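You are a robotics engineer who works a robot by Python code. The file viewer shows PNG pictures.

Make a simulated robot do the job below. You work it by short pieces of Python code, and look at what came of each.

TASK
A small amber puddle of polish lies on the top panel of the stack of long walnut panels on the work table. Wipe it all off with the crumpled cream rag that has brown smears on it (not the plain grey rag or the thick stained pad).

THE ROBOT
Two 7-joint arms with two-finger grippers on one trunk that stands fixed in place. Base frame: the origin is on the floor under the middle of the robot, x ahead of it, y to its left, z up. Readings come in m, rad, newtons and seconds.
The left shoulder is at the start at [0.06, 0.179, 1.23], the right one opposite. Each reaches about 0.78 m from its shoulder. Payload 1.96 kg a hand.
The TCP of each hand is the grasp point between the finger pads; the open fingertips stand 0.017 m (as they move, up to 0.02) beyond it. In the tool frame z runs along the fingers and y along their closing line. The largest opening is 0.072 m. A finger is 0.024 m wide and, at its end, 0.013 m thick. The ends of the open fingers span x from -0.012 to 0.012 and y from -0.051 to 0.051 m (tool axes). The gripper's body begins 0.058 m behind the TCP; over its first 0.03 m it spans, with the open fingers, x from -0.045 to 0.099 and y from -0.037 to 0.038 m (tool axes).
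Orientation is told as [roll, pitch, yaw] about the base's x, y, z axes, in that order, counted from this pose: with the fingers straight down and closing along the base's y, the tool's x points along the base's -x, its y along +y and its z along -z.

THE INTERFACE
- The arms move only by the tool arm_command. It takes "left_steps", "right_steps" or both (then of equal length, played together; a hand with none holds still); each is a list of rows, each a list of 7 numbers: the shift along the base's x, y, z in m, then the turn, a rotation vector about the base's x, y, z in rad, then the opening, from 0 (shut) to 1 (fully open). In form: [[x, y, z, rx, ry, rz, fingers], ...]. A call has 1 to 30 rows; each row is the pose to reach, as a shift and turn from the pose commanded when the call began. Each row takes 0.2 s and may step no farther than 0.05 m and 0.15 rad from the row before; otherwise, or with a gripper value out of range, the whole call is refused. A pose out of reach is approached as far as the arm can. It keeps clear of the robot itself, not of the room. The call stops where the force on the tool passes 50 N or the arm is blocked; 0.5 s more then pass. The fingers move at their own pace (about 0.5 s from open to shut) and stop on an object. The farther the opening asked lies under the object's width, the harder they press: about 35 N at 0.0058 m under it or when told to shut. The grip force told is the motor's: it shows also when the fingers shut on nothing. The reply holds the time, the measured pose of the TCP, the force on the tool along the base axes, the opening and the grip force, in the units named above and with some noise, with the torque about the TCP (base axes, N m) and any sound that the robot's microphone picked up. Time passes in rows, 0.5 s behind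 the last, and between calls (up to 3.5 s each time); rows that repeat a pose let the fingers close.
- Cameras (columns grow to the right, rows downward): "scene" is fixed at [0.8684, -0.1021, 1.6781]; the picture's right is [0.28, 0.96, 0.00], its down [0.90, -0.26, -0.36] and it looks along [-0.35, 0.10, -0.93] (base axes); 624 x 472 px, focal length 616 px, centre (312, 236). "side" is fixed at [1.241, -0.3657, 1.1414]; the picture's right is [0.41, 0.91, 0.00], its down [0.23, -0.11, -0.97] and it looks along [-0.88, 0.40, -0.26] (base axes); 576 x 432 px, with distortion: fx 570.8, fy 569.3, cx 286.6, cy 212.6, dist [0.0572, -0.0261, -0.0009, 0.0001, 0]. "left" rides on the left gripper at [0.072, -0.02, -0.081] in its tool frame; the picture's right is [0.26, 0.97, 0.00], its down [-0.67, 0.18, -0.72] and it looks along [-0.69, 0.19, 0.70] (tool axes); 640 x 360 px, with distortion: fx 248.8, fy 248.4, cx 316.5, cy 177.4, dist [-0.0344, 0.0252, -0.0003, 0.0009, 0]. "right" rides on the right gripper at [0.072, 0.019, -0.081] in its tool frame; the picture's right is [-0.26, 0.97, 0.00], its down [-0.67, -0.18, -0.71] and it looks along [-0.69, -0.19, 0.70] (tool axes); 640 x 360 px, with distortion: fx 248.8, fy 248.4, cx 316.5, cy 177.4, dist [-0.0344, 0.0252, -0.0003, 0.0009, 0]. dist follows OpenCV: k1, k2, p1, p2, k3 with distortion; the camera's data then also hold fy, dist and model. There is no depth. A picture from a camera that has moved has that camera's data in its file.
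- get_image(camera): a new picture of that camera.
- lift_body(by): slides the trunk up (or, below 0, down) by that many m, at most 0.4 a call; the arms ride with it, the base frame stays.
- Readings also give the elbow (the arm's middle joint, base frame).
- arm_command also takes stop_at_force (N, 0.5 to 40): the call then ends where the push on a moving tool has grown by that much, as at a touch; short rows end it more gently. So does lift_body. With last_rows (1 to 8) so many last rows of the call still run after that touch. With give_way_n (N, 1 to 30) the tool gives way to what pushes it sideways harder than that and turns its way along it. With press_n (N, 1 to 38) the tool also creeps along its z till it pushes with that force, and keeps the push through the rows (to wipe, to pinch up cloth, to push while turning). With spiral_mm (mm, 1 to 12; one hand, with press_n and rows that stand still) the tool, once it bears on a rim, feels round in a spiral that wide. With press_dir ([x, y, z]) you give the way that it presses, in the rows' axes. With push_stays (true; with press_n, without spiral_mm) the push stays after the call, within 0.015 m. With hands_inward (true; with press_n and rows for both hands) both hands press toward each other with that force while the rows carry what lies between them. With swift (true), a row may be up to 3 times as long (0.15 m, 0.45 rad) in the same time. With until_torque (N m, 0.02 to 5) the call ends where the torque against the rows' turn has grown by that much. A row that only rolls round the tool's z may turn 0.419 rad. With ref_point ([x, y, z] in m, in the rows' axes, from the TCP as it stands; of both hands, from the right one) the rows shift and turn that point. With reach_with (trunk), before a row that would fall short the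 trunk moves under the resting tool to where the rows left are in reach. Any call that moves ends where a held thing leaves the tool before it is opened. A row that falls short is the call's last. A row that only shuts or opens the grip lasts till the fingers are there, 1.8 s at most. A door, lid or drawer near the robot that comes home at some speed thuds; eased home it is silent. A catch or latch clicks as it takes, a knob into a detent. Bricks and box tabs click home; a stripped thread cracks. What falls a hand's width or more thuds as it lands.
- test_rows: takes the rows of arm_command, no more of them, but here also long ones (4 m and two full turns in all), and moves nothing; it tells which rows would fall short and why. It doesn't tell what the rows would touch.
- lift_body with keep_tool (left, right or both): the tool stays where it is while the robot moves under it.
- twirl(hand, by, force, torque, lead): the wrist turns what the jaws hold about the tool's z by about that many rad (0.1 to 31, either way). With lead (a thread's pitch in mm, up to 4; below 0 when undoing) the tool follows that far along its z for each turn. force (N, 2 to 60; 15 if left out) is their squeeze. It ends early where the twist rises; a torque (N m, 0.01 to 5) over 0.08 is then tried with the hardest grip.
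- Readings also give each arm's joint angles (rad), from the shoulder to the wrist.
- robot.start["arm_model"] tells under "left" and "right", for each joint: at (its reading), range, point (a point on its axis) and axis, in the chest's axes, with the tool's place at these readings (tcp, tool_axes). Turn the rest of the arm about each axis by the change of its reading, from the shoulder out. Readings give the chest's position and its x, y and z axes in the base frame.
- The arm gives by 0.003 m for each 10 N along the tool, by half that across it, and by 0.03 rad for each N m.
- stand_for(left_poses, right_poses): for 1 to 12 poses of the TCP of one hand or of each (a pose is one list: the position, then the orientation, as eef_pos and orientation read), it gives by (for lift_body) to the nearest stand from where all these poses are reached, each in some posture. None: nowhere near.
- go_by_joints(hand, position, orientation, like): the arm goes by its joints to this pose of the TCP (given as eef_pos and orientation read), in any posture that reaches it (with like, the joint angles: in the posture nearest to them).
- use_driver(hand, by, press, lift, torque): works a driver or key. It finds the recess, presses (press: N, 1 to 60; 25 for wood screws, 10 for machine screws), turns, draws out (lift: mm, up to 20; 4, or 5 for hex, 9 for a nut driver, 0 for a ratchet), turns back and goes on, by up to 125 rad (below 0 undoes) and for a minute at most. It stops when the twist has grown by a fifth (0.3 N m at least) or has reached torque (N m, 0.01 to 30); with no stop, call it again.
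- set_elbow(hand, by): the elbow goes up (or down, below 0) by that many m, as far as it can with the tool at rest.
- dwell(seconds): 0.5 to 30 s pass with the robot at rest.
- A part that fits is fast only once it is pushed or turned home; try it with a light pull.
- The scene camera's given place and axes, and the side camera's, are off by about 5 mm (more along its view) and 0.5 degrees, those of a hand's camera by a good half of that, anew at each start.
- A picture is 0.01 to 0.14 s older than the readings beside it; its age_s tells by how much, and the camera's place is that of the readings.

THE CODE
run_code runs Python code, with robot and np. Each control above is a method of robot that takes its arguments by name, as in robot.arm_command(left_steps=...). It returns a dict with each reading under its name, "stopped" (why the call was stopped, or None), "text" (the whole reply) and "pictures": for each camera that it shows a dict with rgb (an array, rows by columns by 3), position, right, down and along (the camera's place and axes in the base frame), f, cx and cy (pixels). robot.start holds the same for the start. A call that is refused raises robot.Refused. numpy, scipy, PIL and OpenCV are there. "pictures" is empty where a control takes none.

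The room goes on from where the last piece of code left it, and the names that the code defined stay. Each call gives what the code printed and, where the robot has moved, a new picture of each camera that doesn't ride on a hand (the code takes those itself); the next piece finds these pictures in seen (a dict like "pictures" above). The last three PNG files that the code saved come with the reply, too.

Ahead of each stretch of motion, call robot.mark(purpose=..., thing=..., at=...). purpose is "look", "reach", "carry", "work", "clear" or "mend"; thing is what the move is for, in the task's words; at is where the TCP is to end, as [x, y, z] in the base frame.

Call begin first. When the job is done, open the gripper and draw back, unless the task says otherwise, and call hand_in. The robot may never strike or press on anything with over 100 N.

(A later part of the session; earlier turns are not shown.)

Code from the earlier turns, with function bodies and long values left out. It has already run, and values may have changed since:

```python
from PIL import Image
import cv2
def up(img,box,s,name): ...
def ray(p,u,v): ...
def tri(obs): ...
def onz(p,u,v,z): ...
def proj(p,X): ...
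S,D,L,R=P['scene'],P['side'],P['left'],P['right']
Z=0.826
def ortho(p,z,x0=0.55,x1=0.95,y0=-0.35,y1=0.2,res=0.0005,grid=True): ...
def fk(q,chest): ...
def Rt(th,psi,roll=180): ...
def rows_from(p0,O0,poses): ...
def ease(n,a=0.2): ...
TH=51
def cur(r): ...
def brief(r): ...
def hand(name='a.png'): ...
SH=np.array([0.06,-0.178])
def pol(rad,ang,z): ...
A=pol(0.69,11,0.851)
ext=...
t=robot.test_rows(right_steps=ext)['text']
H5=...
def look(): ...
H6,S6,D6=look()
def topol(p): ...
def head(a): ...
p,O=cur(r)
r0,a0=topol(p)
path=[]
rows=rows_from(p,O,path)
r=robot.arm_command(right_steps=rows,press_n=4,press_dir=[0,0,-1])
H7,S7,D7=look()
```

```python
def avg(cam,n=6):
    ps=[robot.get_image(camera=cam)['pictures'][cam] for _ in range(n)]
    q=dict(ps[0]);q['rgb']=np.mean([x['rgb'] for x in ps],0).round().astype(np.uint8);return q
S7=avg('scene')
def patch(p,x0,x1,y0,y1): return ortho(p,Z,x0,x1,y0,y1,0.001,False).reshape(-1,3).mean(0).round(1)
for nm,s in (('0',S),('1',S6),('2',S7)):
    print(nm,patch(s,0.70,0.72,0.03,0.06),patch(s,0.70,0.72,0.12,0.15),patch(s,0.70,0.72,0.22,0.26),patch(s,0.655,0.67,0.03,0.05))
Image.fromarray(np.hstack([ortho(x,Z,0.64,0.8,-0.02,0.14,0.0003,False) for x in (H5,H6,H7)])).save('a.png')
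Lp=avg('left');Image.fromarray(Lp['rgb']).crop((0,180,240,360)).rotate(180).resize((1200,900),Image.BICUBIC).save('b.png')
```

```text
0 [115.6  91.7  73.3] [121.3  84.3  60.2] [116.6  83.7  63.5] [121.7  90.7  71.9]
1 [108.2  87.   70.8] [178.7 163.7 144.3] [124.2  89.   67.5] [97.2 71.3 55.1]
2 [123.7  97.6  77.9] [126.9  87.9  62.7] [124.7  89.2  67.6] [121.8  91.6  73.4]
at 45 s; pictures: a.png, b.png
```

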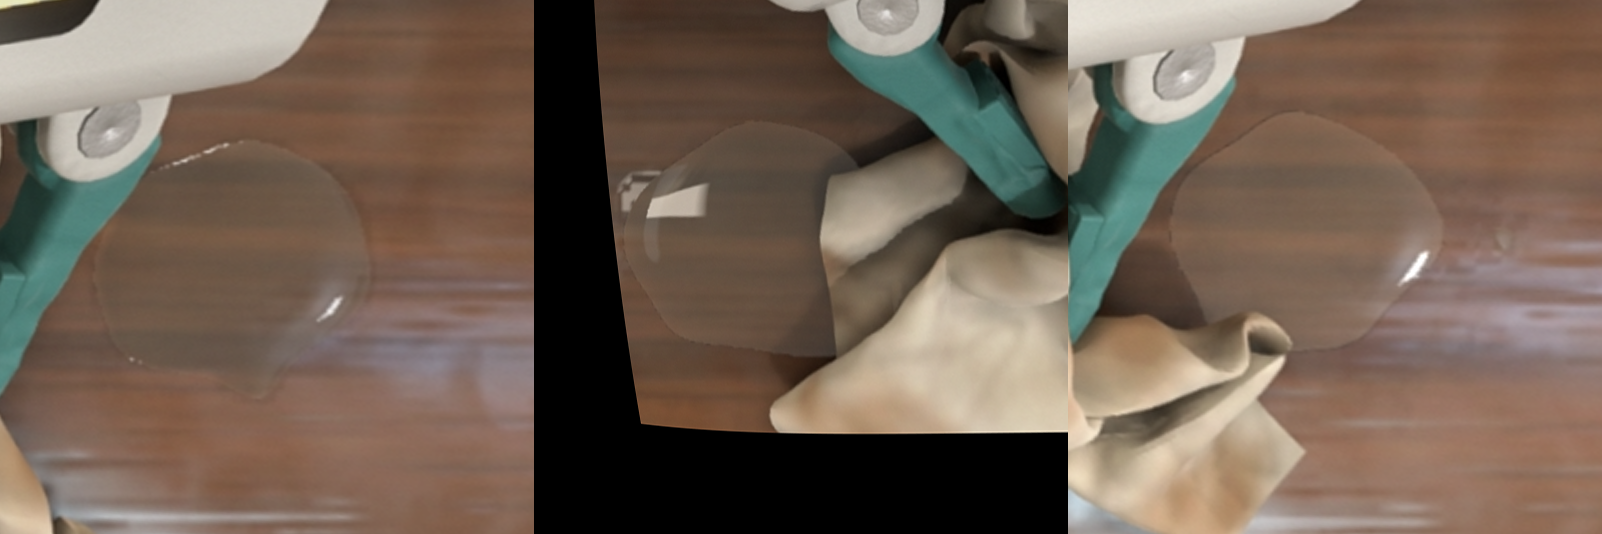

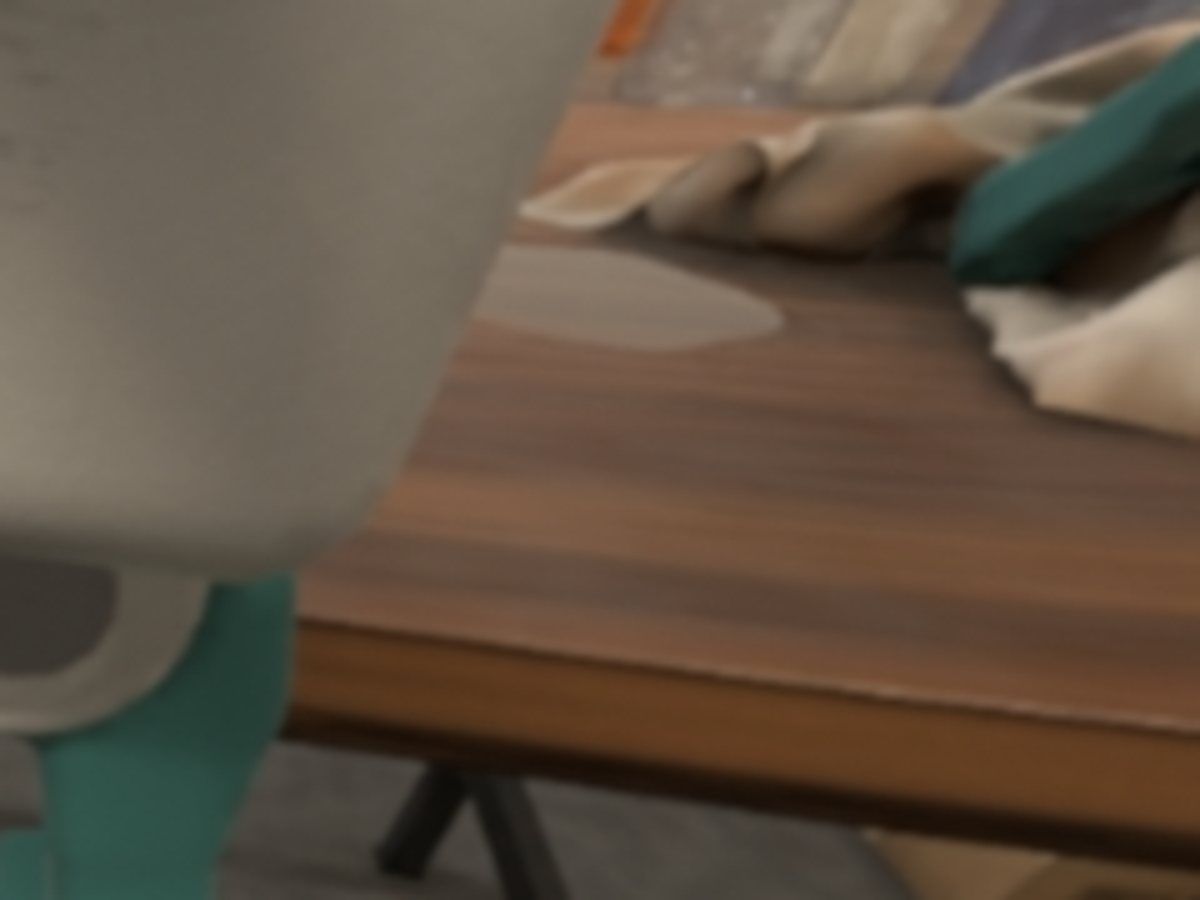

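```python
from scipy.ndimage import gaussian_filter1d
def wipe(xy,speed=0.05,press=5,smooth=0.006,what='wipe the puddle of polish with the cream rag'):
    global r
    p,O=cur(r)
    xy=np.vstack([p[:2],xy]);d=np.r_[0,np.cumsum(np.linalg.norm(np.diff(xy,axis=0),axis=1))]
    s=np.linspace(0,d[-1],int(d[-1]/0.001)+1);q=np.stack([np.interp(s,d,xy[:,i]) for i in (0,1)],1)
    m=40;qq=np.vstack([2*q[0]-q[m:0:-1],q,2*q[-1]-q[-2:-m-2:-1]]);q=gaussian_filter1d(qq,smooth/0.001,axis=0)[m:-m]
    d=np.r_[0,np.cumsum(np.linalg.norm(np.diff(q,axis=0),axis=1))]
    n=int(np.ceil(d[-1]/speed/0.2));k=int(np.ceil(n/30));per=int(np.ceil(n/k))
    robot.mark(purpose='work',thing=what,at=[float(q[-1,0]),float(q[-1,1]),0.848])
    pc,Oc=p.copy(),O
    for j in range(k):
        ss=(j+ease(per,0.07))/k*d[-1]
        pts=[np.array([np.interp(x,d,q[:,0]),np.interp(x,d,q[:,1]),p[2]]) for x in ss]
        path=[(x,Rt(TH,head(topol(x)[1])),0) for x in pts]
        r=robot.arm_command(right_steps=rows_from(pc,Oc,path),press_n=press,press_dir=[0,0,-1])
        pc,Oc=path[-1][:2]
        print(r['t'],r['right_eef_pos'],r['right_wrist_force'],r['right_torque'],r['right_width'],r['stopped'])
        if r['stopped']: break
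    brief(r)
C=np.array([0.706,0.046])
t=np.linspace(0,3.5*2*np.pi,300)
rad=np.interp(t,[0,t[-1]],[0.026,0.016])
circ=np.stack([C[0]+rad*np.sin(t),C[1]-rad*np.cos(t)],1)
print(max(topol(x)[0] for x in circ))
wipe(np.vstack([circ,[[0.70,0.10],[0.685,0.135]]]),speed=0.052)
H8,S8,D8=look()
```

```text
0.7088635822637268
50.8 [0.6959, 0.0644, 0.8477] [2.0, 0.1, 5.5] [-0.01, -0.09, -0.02] 0.0013 None
56.8 [0.6845, 0.1336, 0.8467] [-0.2, -1.2, 5.3] [-0.01, -0.04, 0.01] 0.0013 None
t: 56.8
right_eef_pos: [0.6845, 0.1336, 0.8467]
right_orientation: [0.002, 0.892, -2.792]
right_wrist_force: [-0.2, -1.2, 5.3]
right_torque: [-0.01, -0.04, 0.01]
right_width: 0.0013
right_grasp_force: 35.3
right_joint angles: [-0.349, 1.164, 0.309, 0.925, -1.115, 0.305, -2.196]
right_elbow: [0.3039, -0.0801, 1.0811]
right joints allow a turn about the tool's z of: [6.283, -0.873]
chest position: [0.0021, 0.0003, 1.0046]
stopped: None
at 58 s; pictures: scene, side, a.png, b.png, c.png
```

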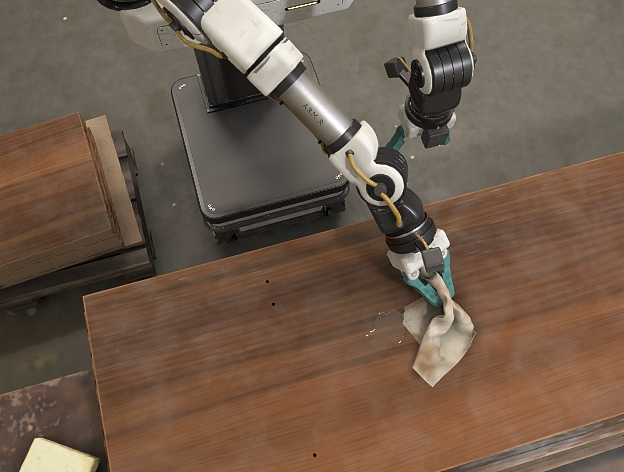

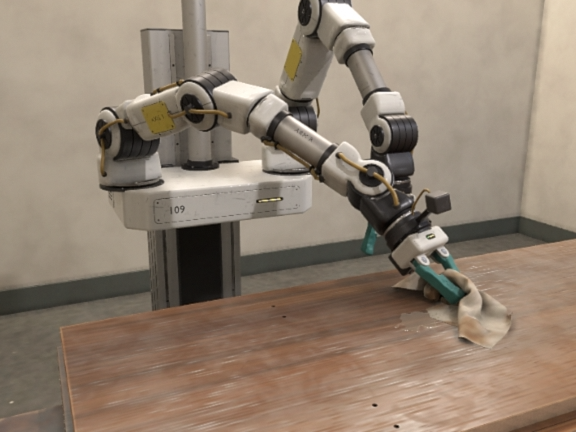

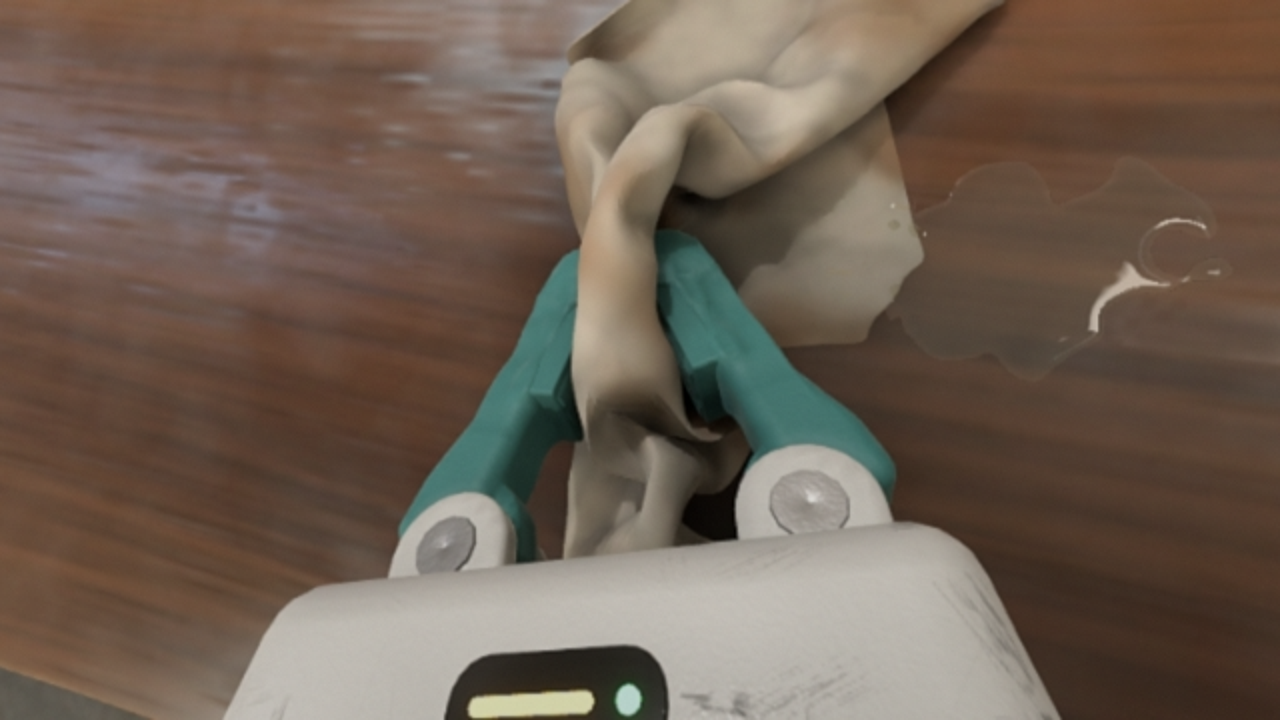

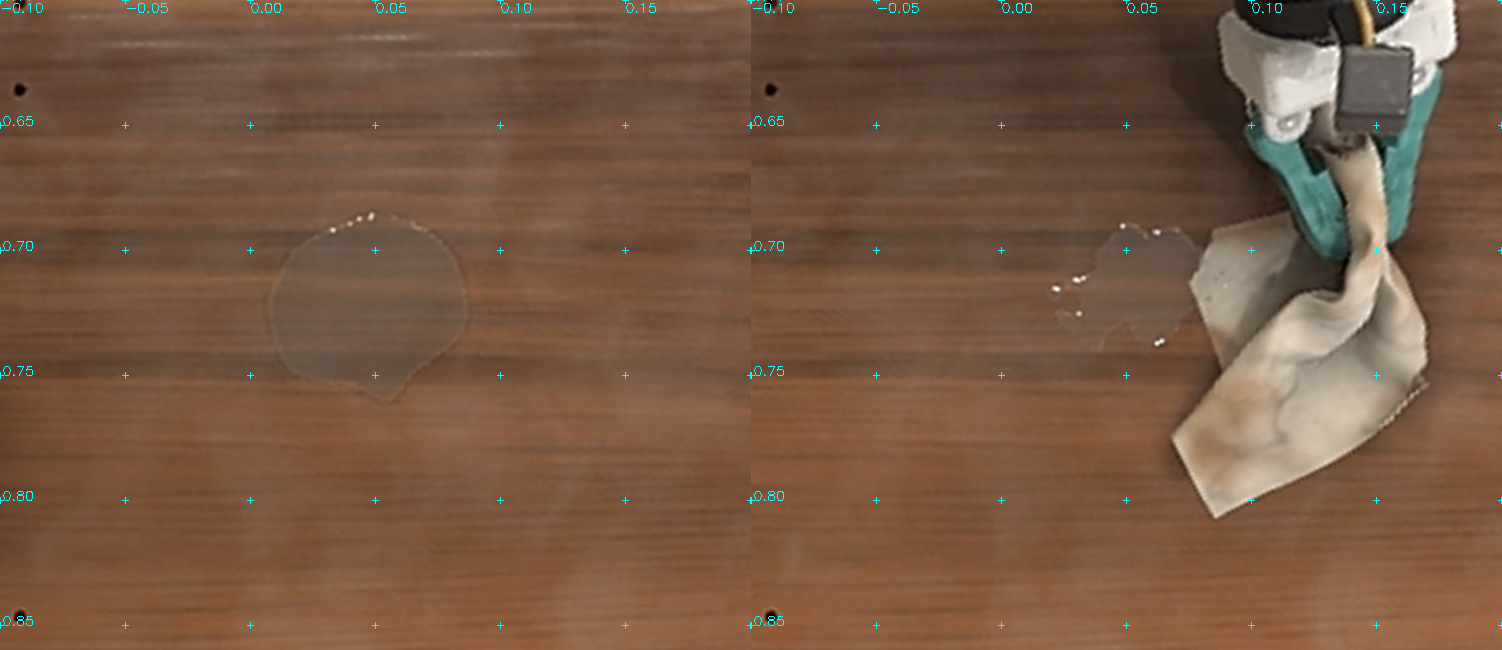

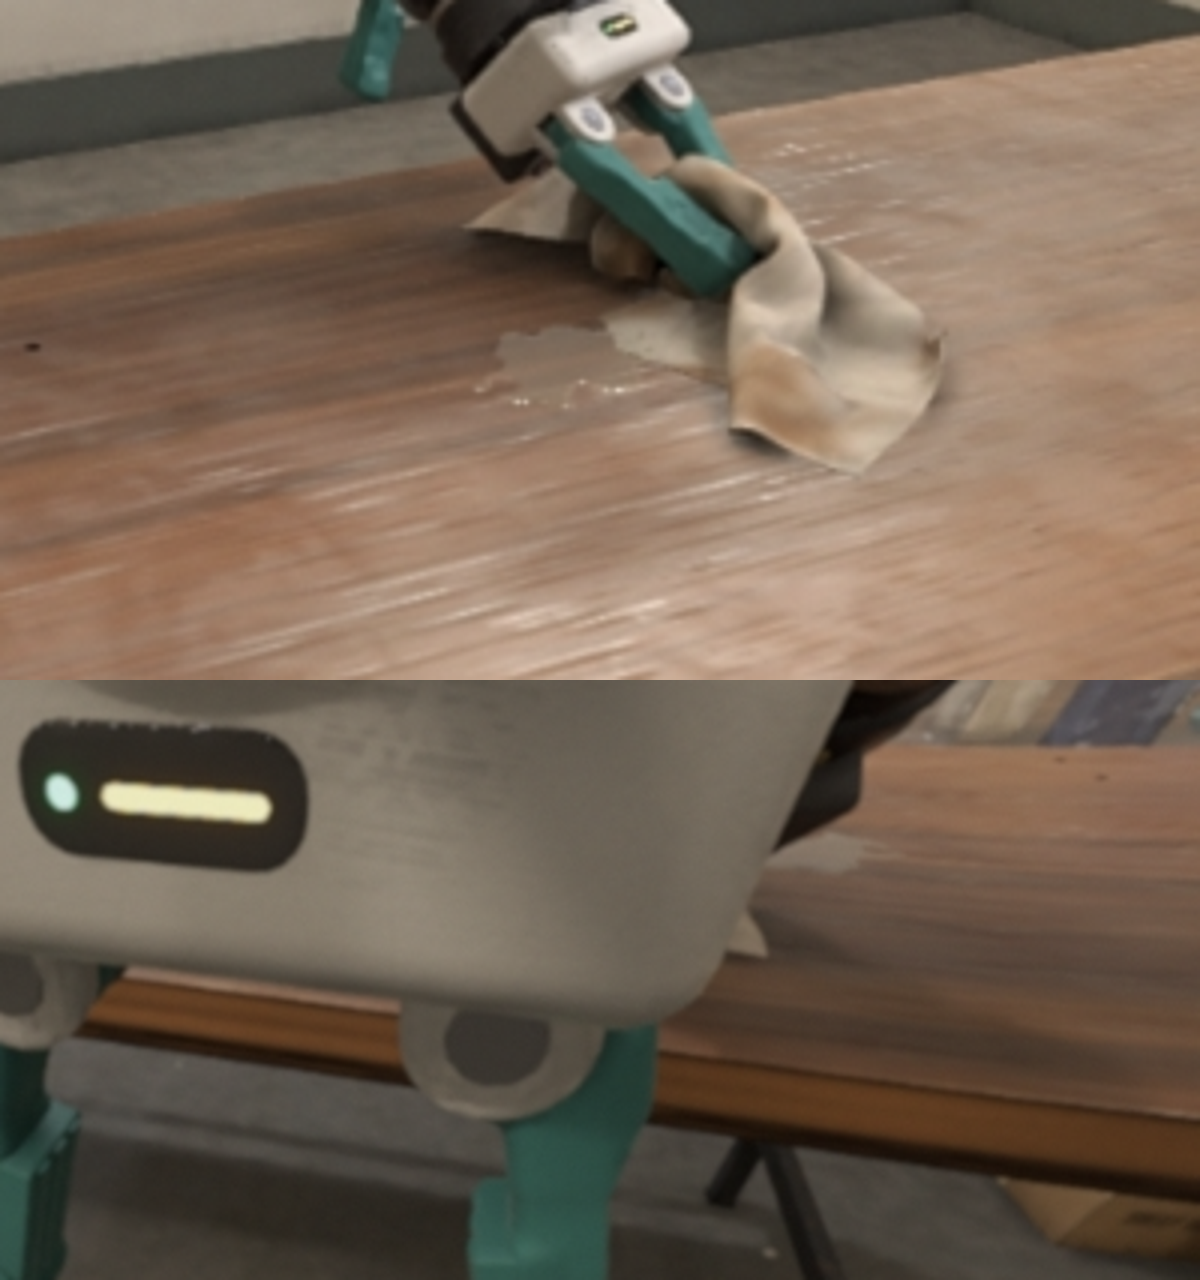

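```python
C=np.array([0.702,0.054])
t=np.linspace(0,3.5*2*np.pi,300)
rad=np.interp(t,[0,t[-1]],[0.022,0.018])
circ=np.stack([C[0]-0.85*rad*np.sin(t),C[1]+1.15*rad*np.cos(t)],1)
wipe(np.vstack([[[0.70,0.10]],circ,[[0.712,0.0],[0.72,-0.05]]]),speed=0.052)
H9,S9,D9=look()
```

```text
63.9 [0.7189, 0.0574, 0.8478] [-0.1, -1.2, 3.6] [-0.06, -0.03, -0.01] 0.0013 None
69.8 [0.7202, -0.0488, 0.847] [-0.3, 1.7, 4.4] [-0.01, -0.05, -0.01] 0.0013 None
t: 69.8
right_eef_pos: [0.7202, -0.0488, 0.847]
right_orientation: [-0.006, 0.892, -2.961]
right_wrist_force: [-0.3, 1.7, 4.4]
right_torque: [-0.01, -0.05, -0.01]
right_width: 0.0013
right_grasp_force: 35.0
right_joint angles: [-0.049, 1.035, 0.257, 1.161, -1.175, 0.145, -2.142]
right_elbow: [0.3087, -0.159, 1.112]
right joints allow a turn about the tool's z of: [6.283, -0.873]
chest position: [0.0021, 0.0003, 1.0046]
stopped: None
at 71 s; pictures: scene, side, a.png, b.png, c.png
```

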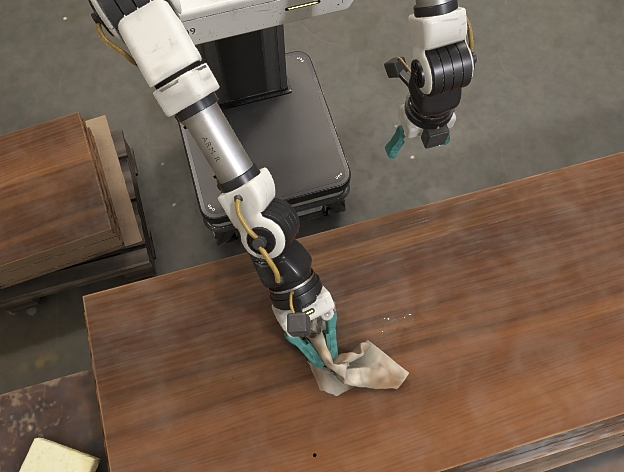

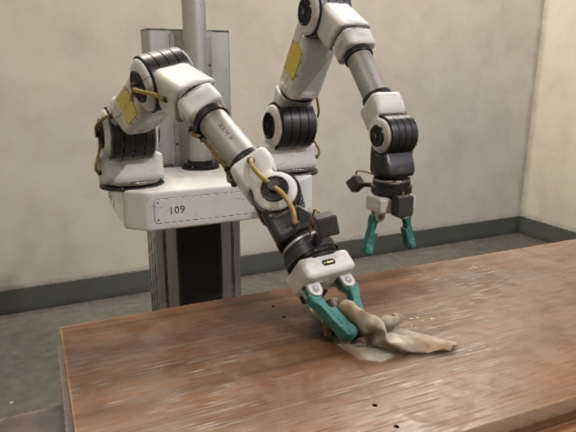

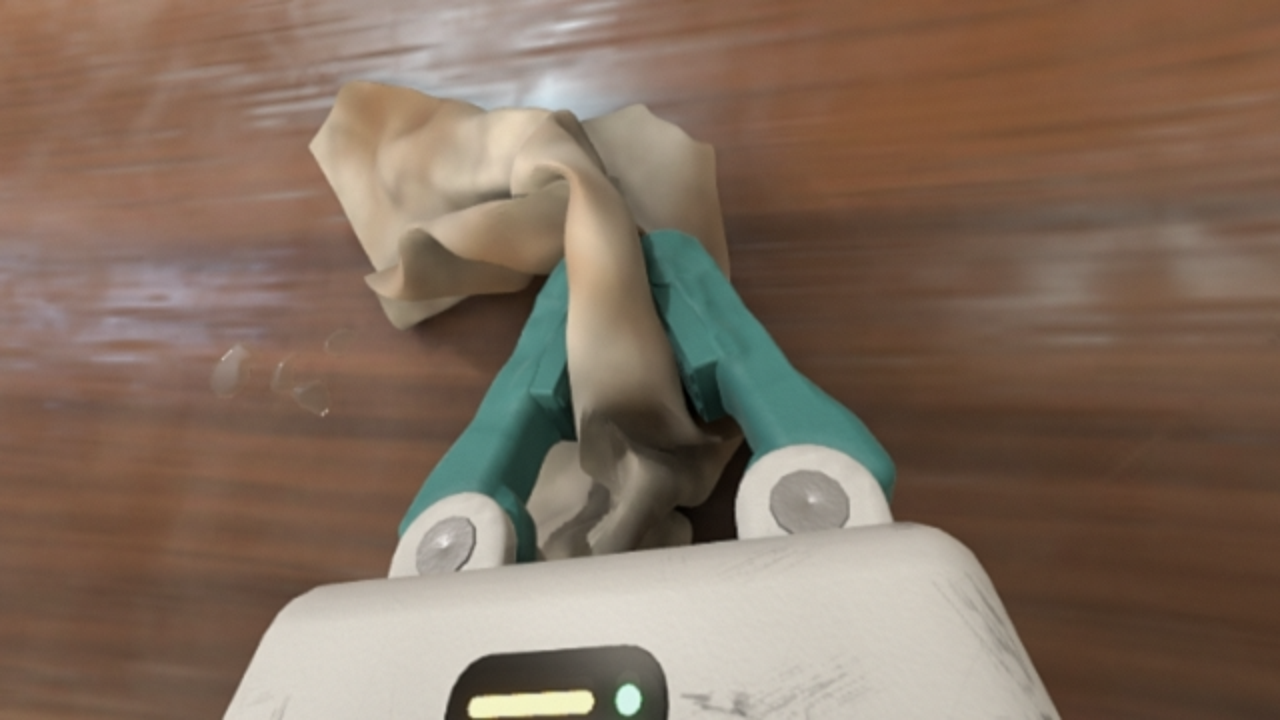

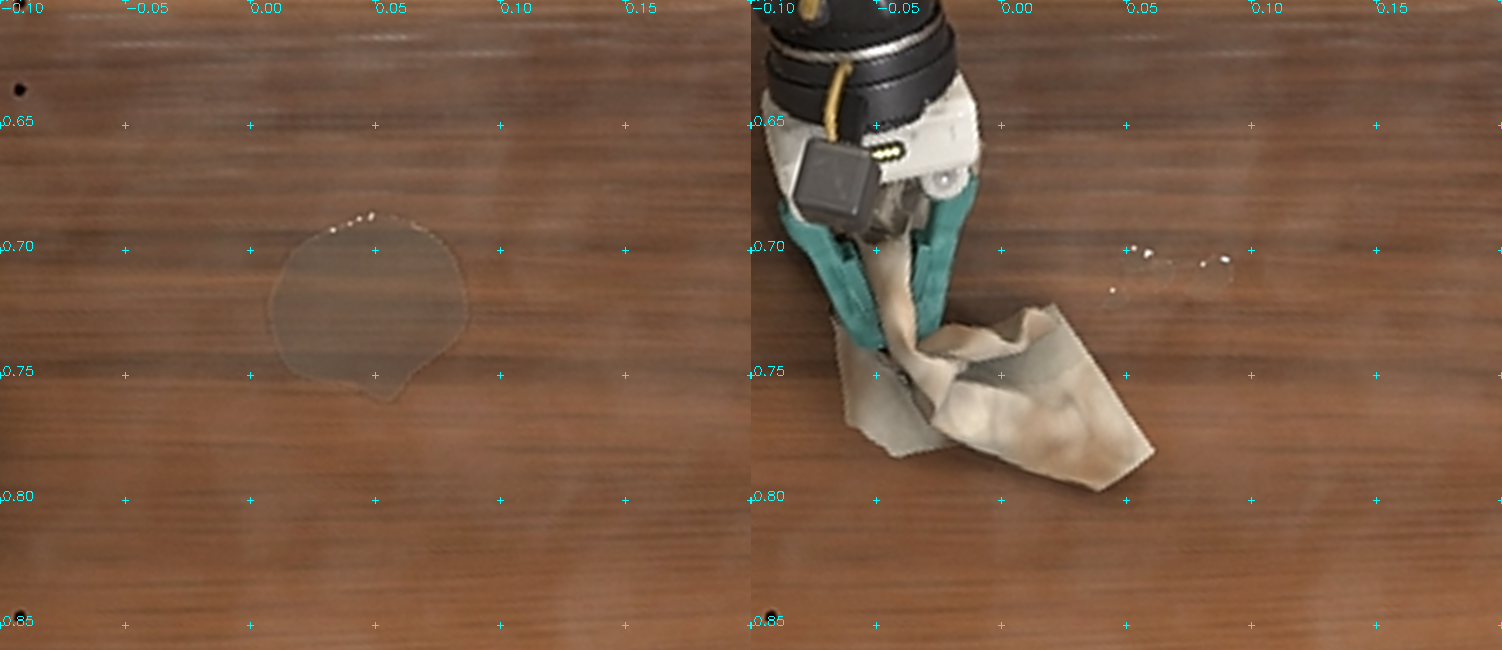

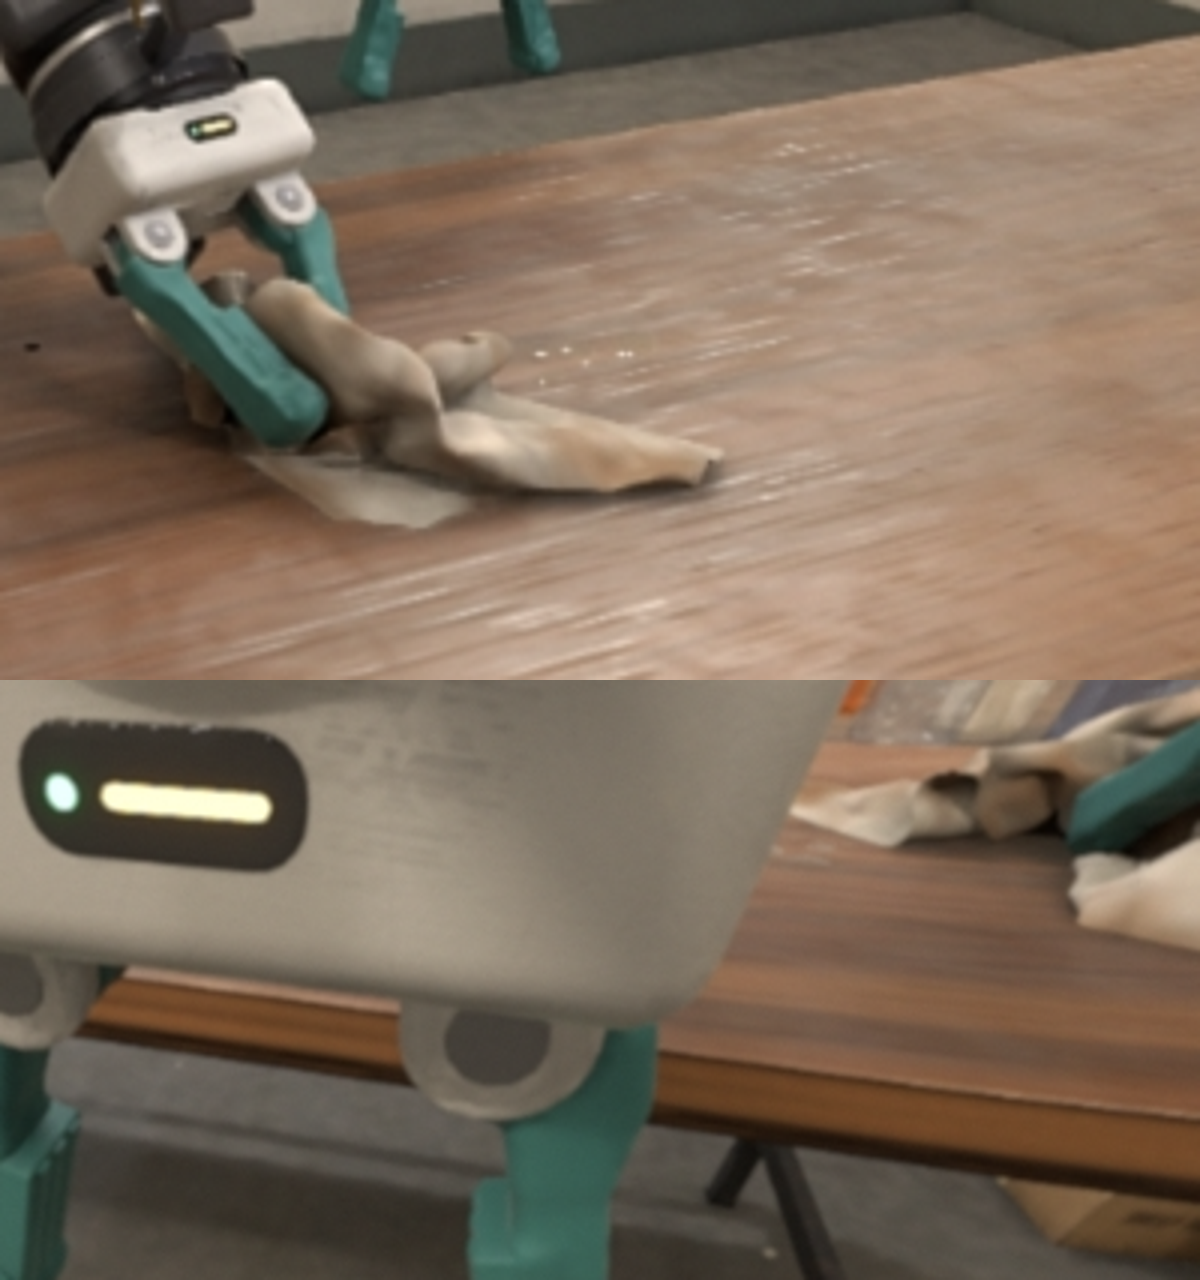

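```python
C=np.array([0.682,0.062])
t=np.linspace(0,3*2*np.pi,300)
circ=np.stack([C[0]+0.012*np.sin(t),C[1]-0.027*np.cos(t)],1)[20:-15]
wipe(np.vstack([[[0.70,0.02]],circ,[[0.69,0.0],[0.715,-0.055]]]),speed=0.052)
H10,S10,D10=look()
```

```text
76.5 [0.6767, 0.0858, 0.8471] [1.5, 0.6, 4.2] [0.05, -0.03, 0.01] 0.0013 None
82.2 [0.7133, -0.054, 0.8473] [-0.2, 0.5, 4.3] [0.04, -0.02, 0.0] 0.0013 None
t: 82.2
right_eef_pos: [0.7133, -0.054, 0.8473]
right_orientation: [0.006, 0.886, -2.974]
right_wrist_force: [-0.2, 0.5, 4.3]
right_torque: [0.04, -0.02, 0.0]
right_width: 0.0013
right_grasp_force: 34.8
right_joint angles: [-0.059, 1.005, 0.225, 1.208, -1.286, 0.14, -1.998]
right_elbow: [0.3059, -0.1578, 1.1197]
right joints allow a turn about the tool's z of: [6.283, -1.047]
chest position: [0.0021, 0.0003, 1.0046]
stopped: None
at 83 s; pictures: scene, side, a.png, b.png, c.png
```

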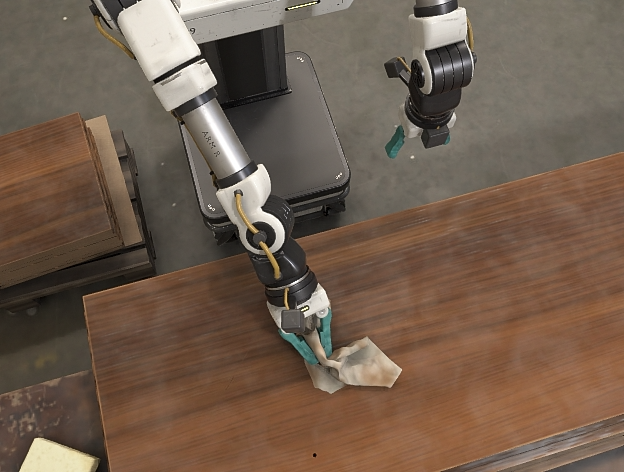

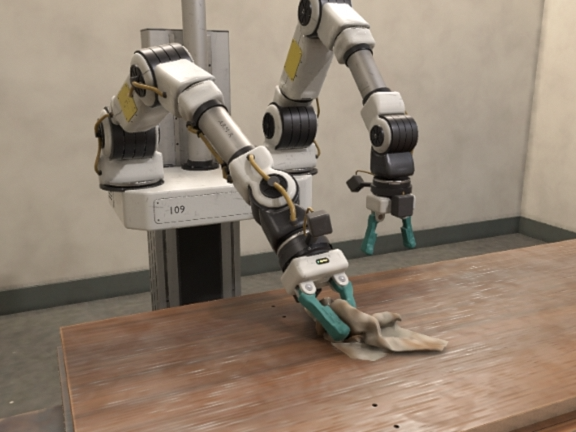

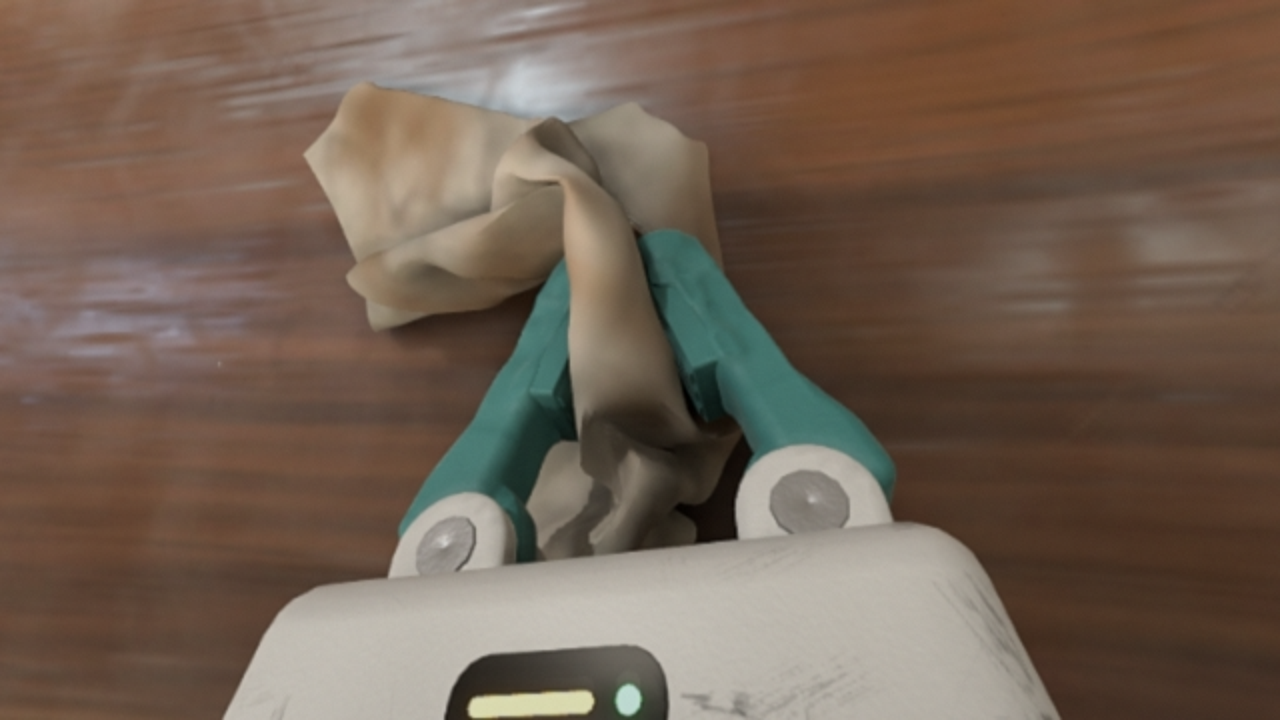

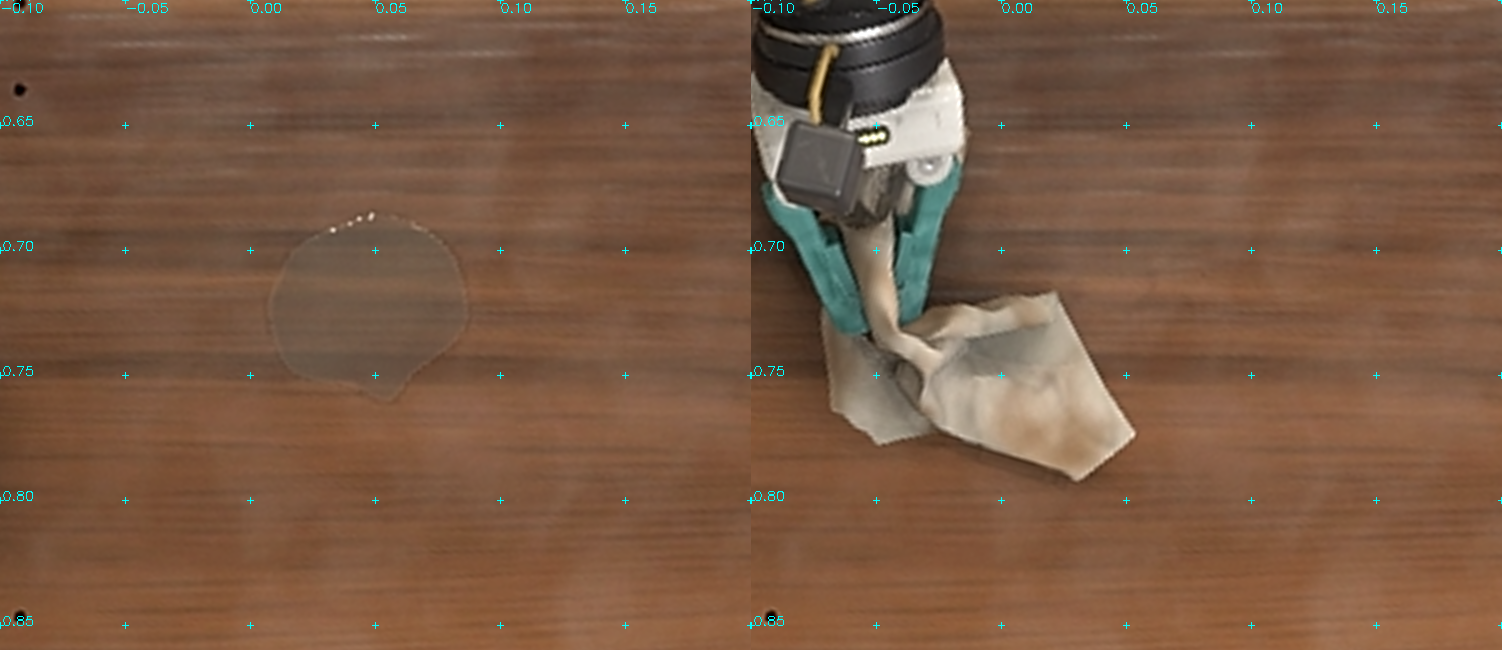

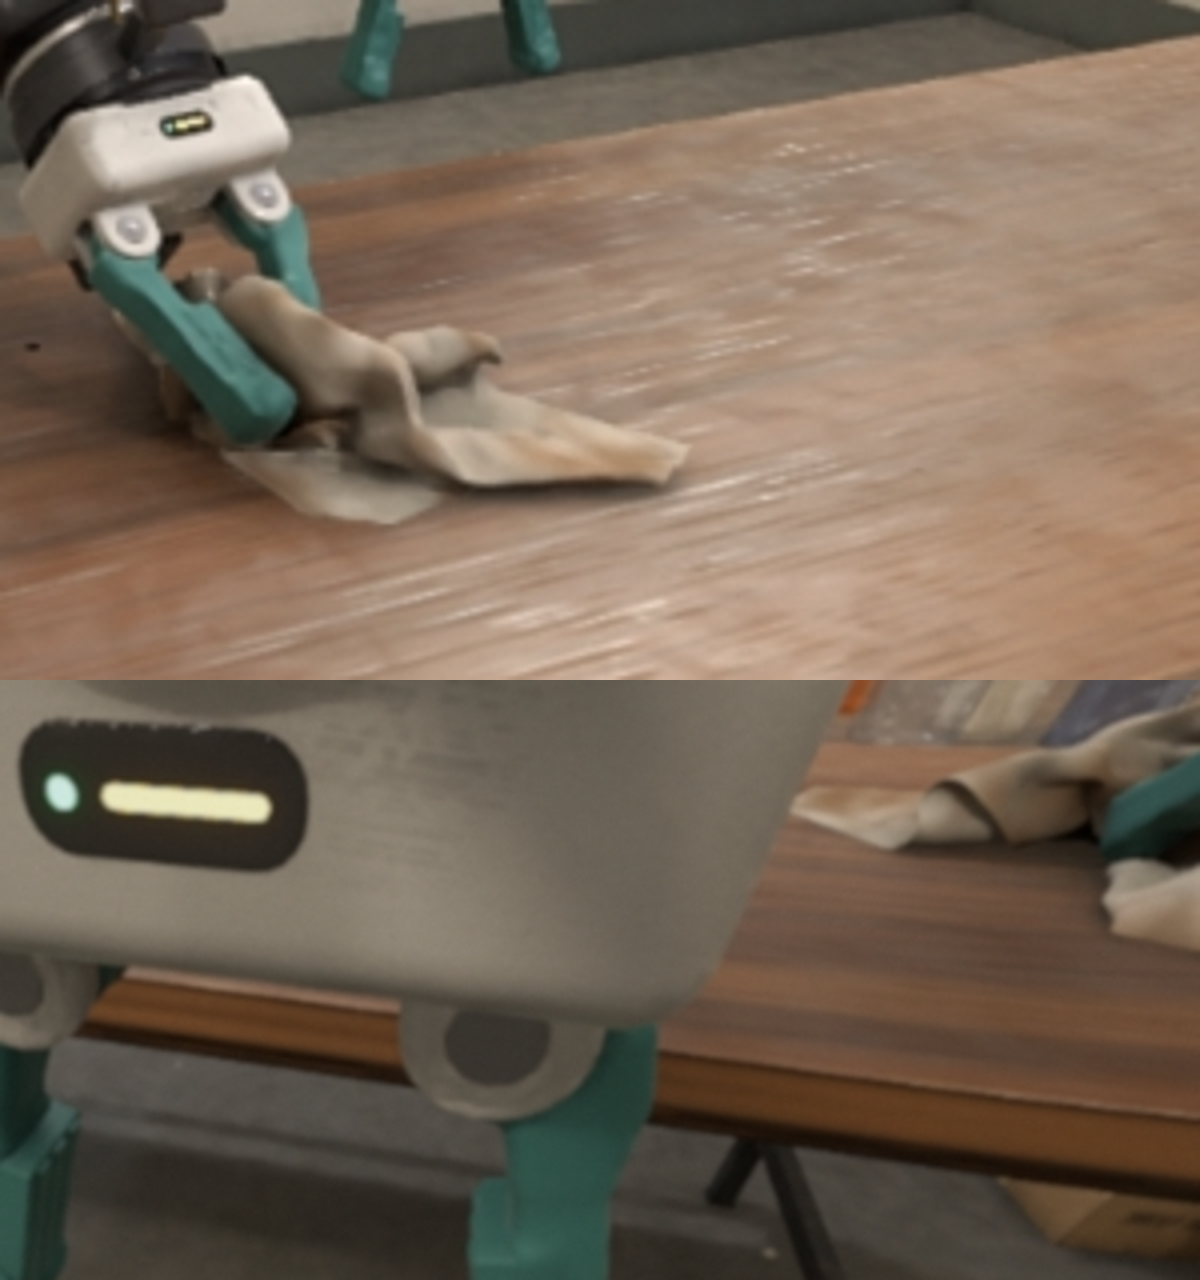

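```python
H10=avg('right',6);S10=avg('scene',6);D10=avg('side',4)
print(onz(H10,109.5,182,Z))
def enh(im,g=3):
    f=im.astype(np.float32);b=cv2.GaussianBlur(f,(0,0),25);return np.clip(b+(f-b)*g,0,255).astype(np.uint8)
Image.fromarray(enh(np.array(Image.fromarray(H10['rgb']).crop((40,120,220,260)).resize((1260,980),Image.BICUBIC)),2)).save('a.png')
Image.fromarray(np.hstack([enh(ortho(x,Z,0.62,0.80,-0.0,0.18,0.0003,False)) for x in (S10,H10,D10)])).save('b.png')
```

```text
[0.70892443 0.08576115 0.826     ]
at 88 s; pictures: a.png, b.png
```

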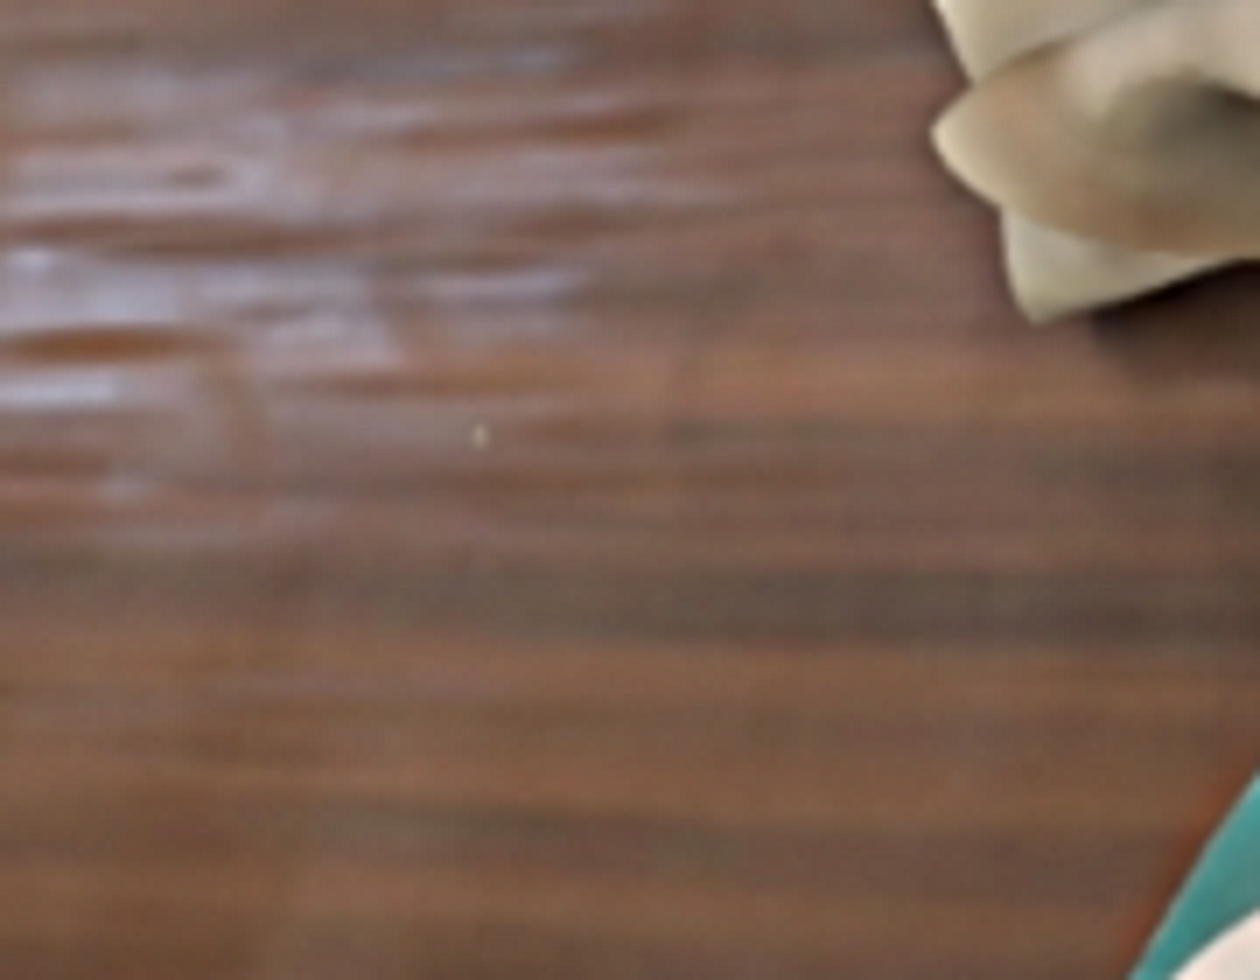

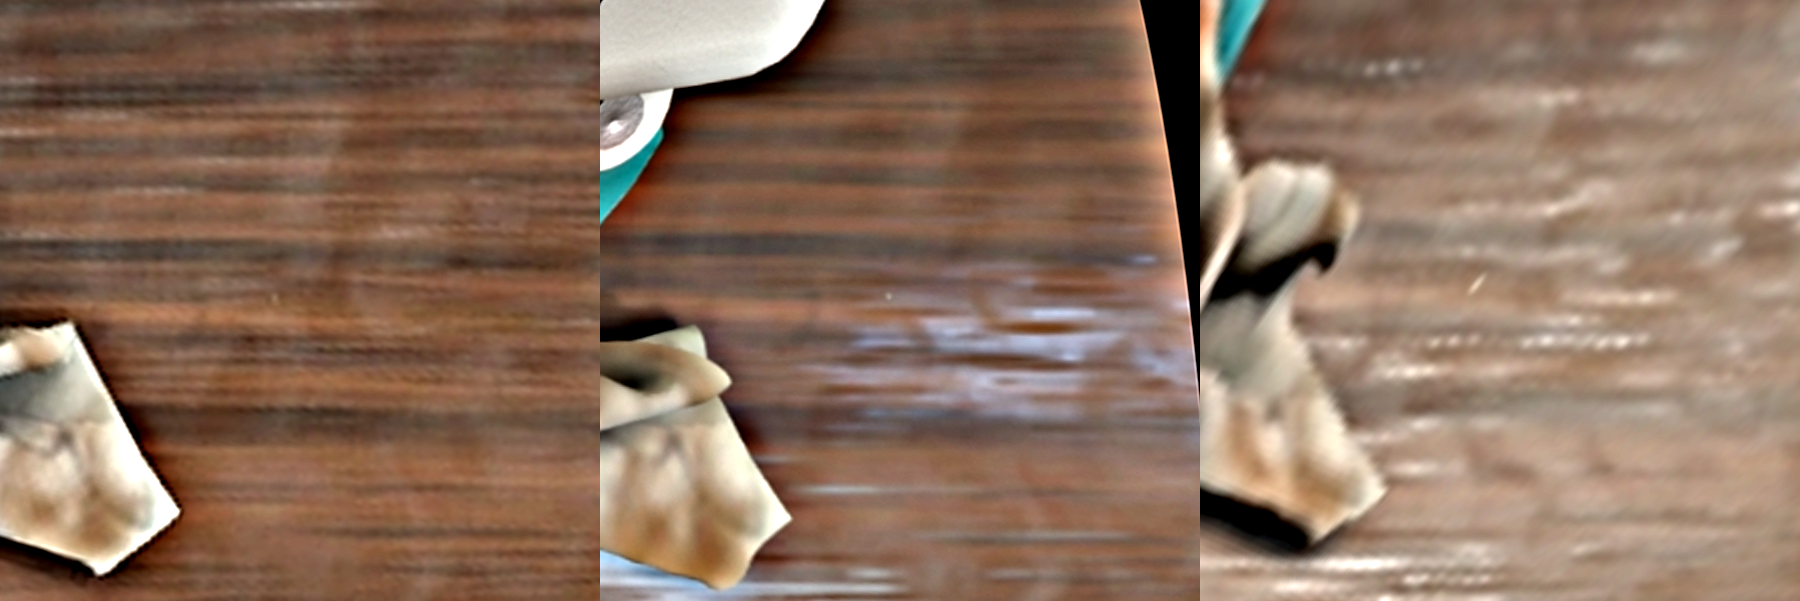

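```python
C=np.array([0.690,0.095])
t=np.linspace(0.5*np.pi,2.75*2*np.pi,300)
circ=np.stack([C[0]+0.011*np.sin(t),C[1]-0.018*np.cos(t)],1)
wipe(np.vstack([[[0.715,0.02]],circ,[[0.695,0.02],[0.715,-0.055]]]),speed=0.048)
H11,S11,D11=look()
H11=avg('right',5);S11=avg('scene',5);D11=avg('side',4)
Image.fromarray(np.hstack([enh(ortho(x,Z,0.62,0.80,-0.0,0.18,0.0003,False)) for x in (S11,H11,D11)])).save('b.png')
```

```text
94.5 [0.6884, 0.1081, 0.8469] [1.5, -1.8, 5.4] [-0.02, -0.03, 0.01] 0.0013 None
100.6 [0.7168, -0.0556, 0.847] [-1.2, 1.5, 3.3] [0.03, -0.03, 0.05] 0.0013 None
t: 100.6
right_eef_pos: [0.7168, -0.0556, 0.847]
right_orientation: [-0.002, 0.895, -2.967]
right_wrist_force: [-1.2, 1.5, 3.3]
right_torque: [0.03, -0.03, 0.05]
right_width: 0.0013
right_grasp_force: 34.9
right_joint angles: [-0.045, 1.014, 0.236, 1.199, -1.272, 0.126, -2.028]
right_elbow: [0.3049, -0.1589, 1.1188]
right joints allow a turn about the tool's z of: [6.283, -1.047]
chest position: [0.0021, 0.0003, 1.0046]
stopped: None
at 104 s; pictures: scene, side, a.png, c.png, b.png
```

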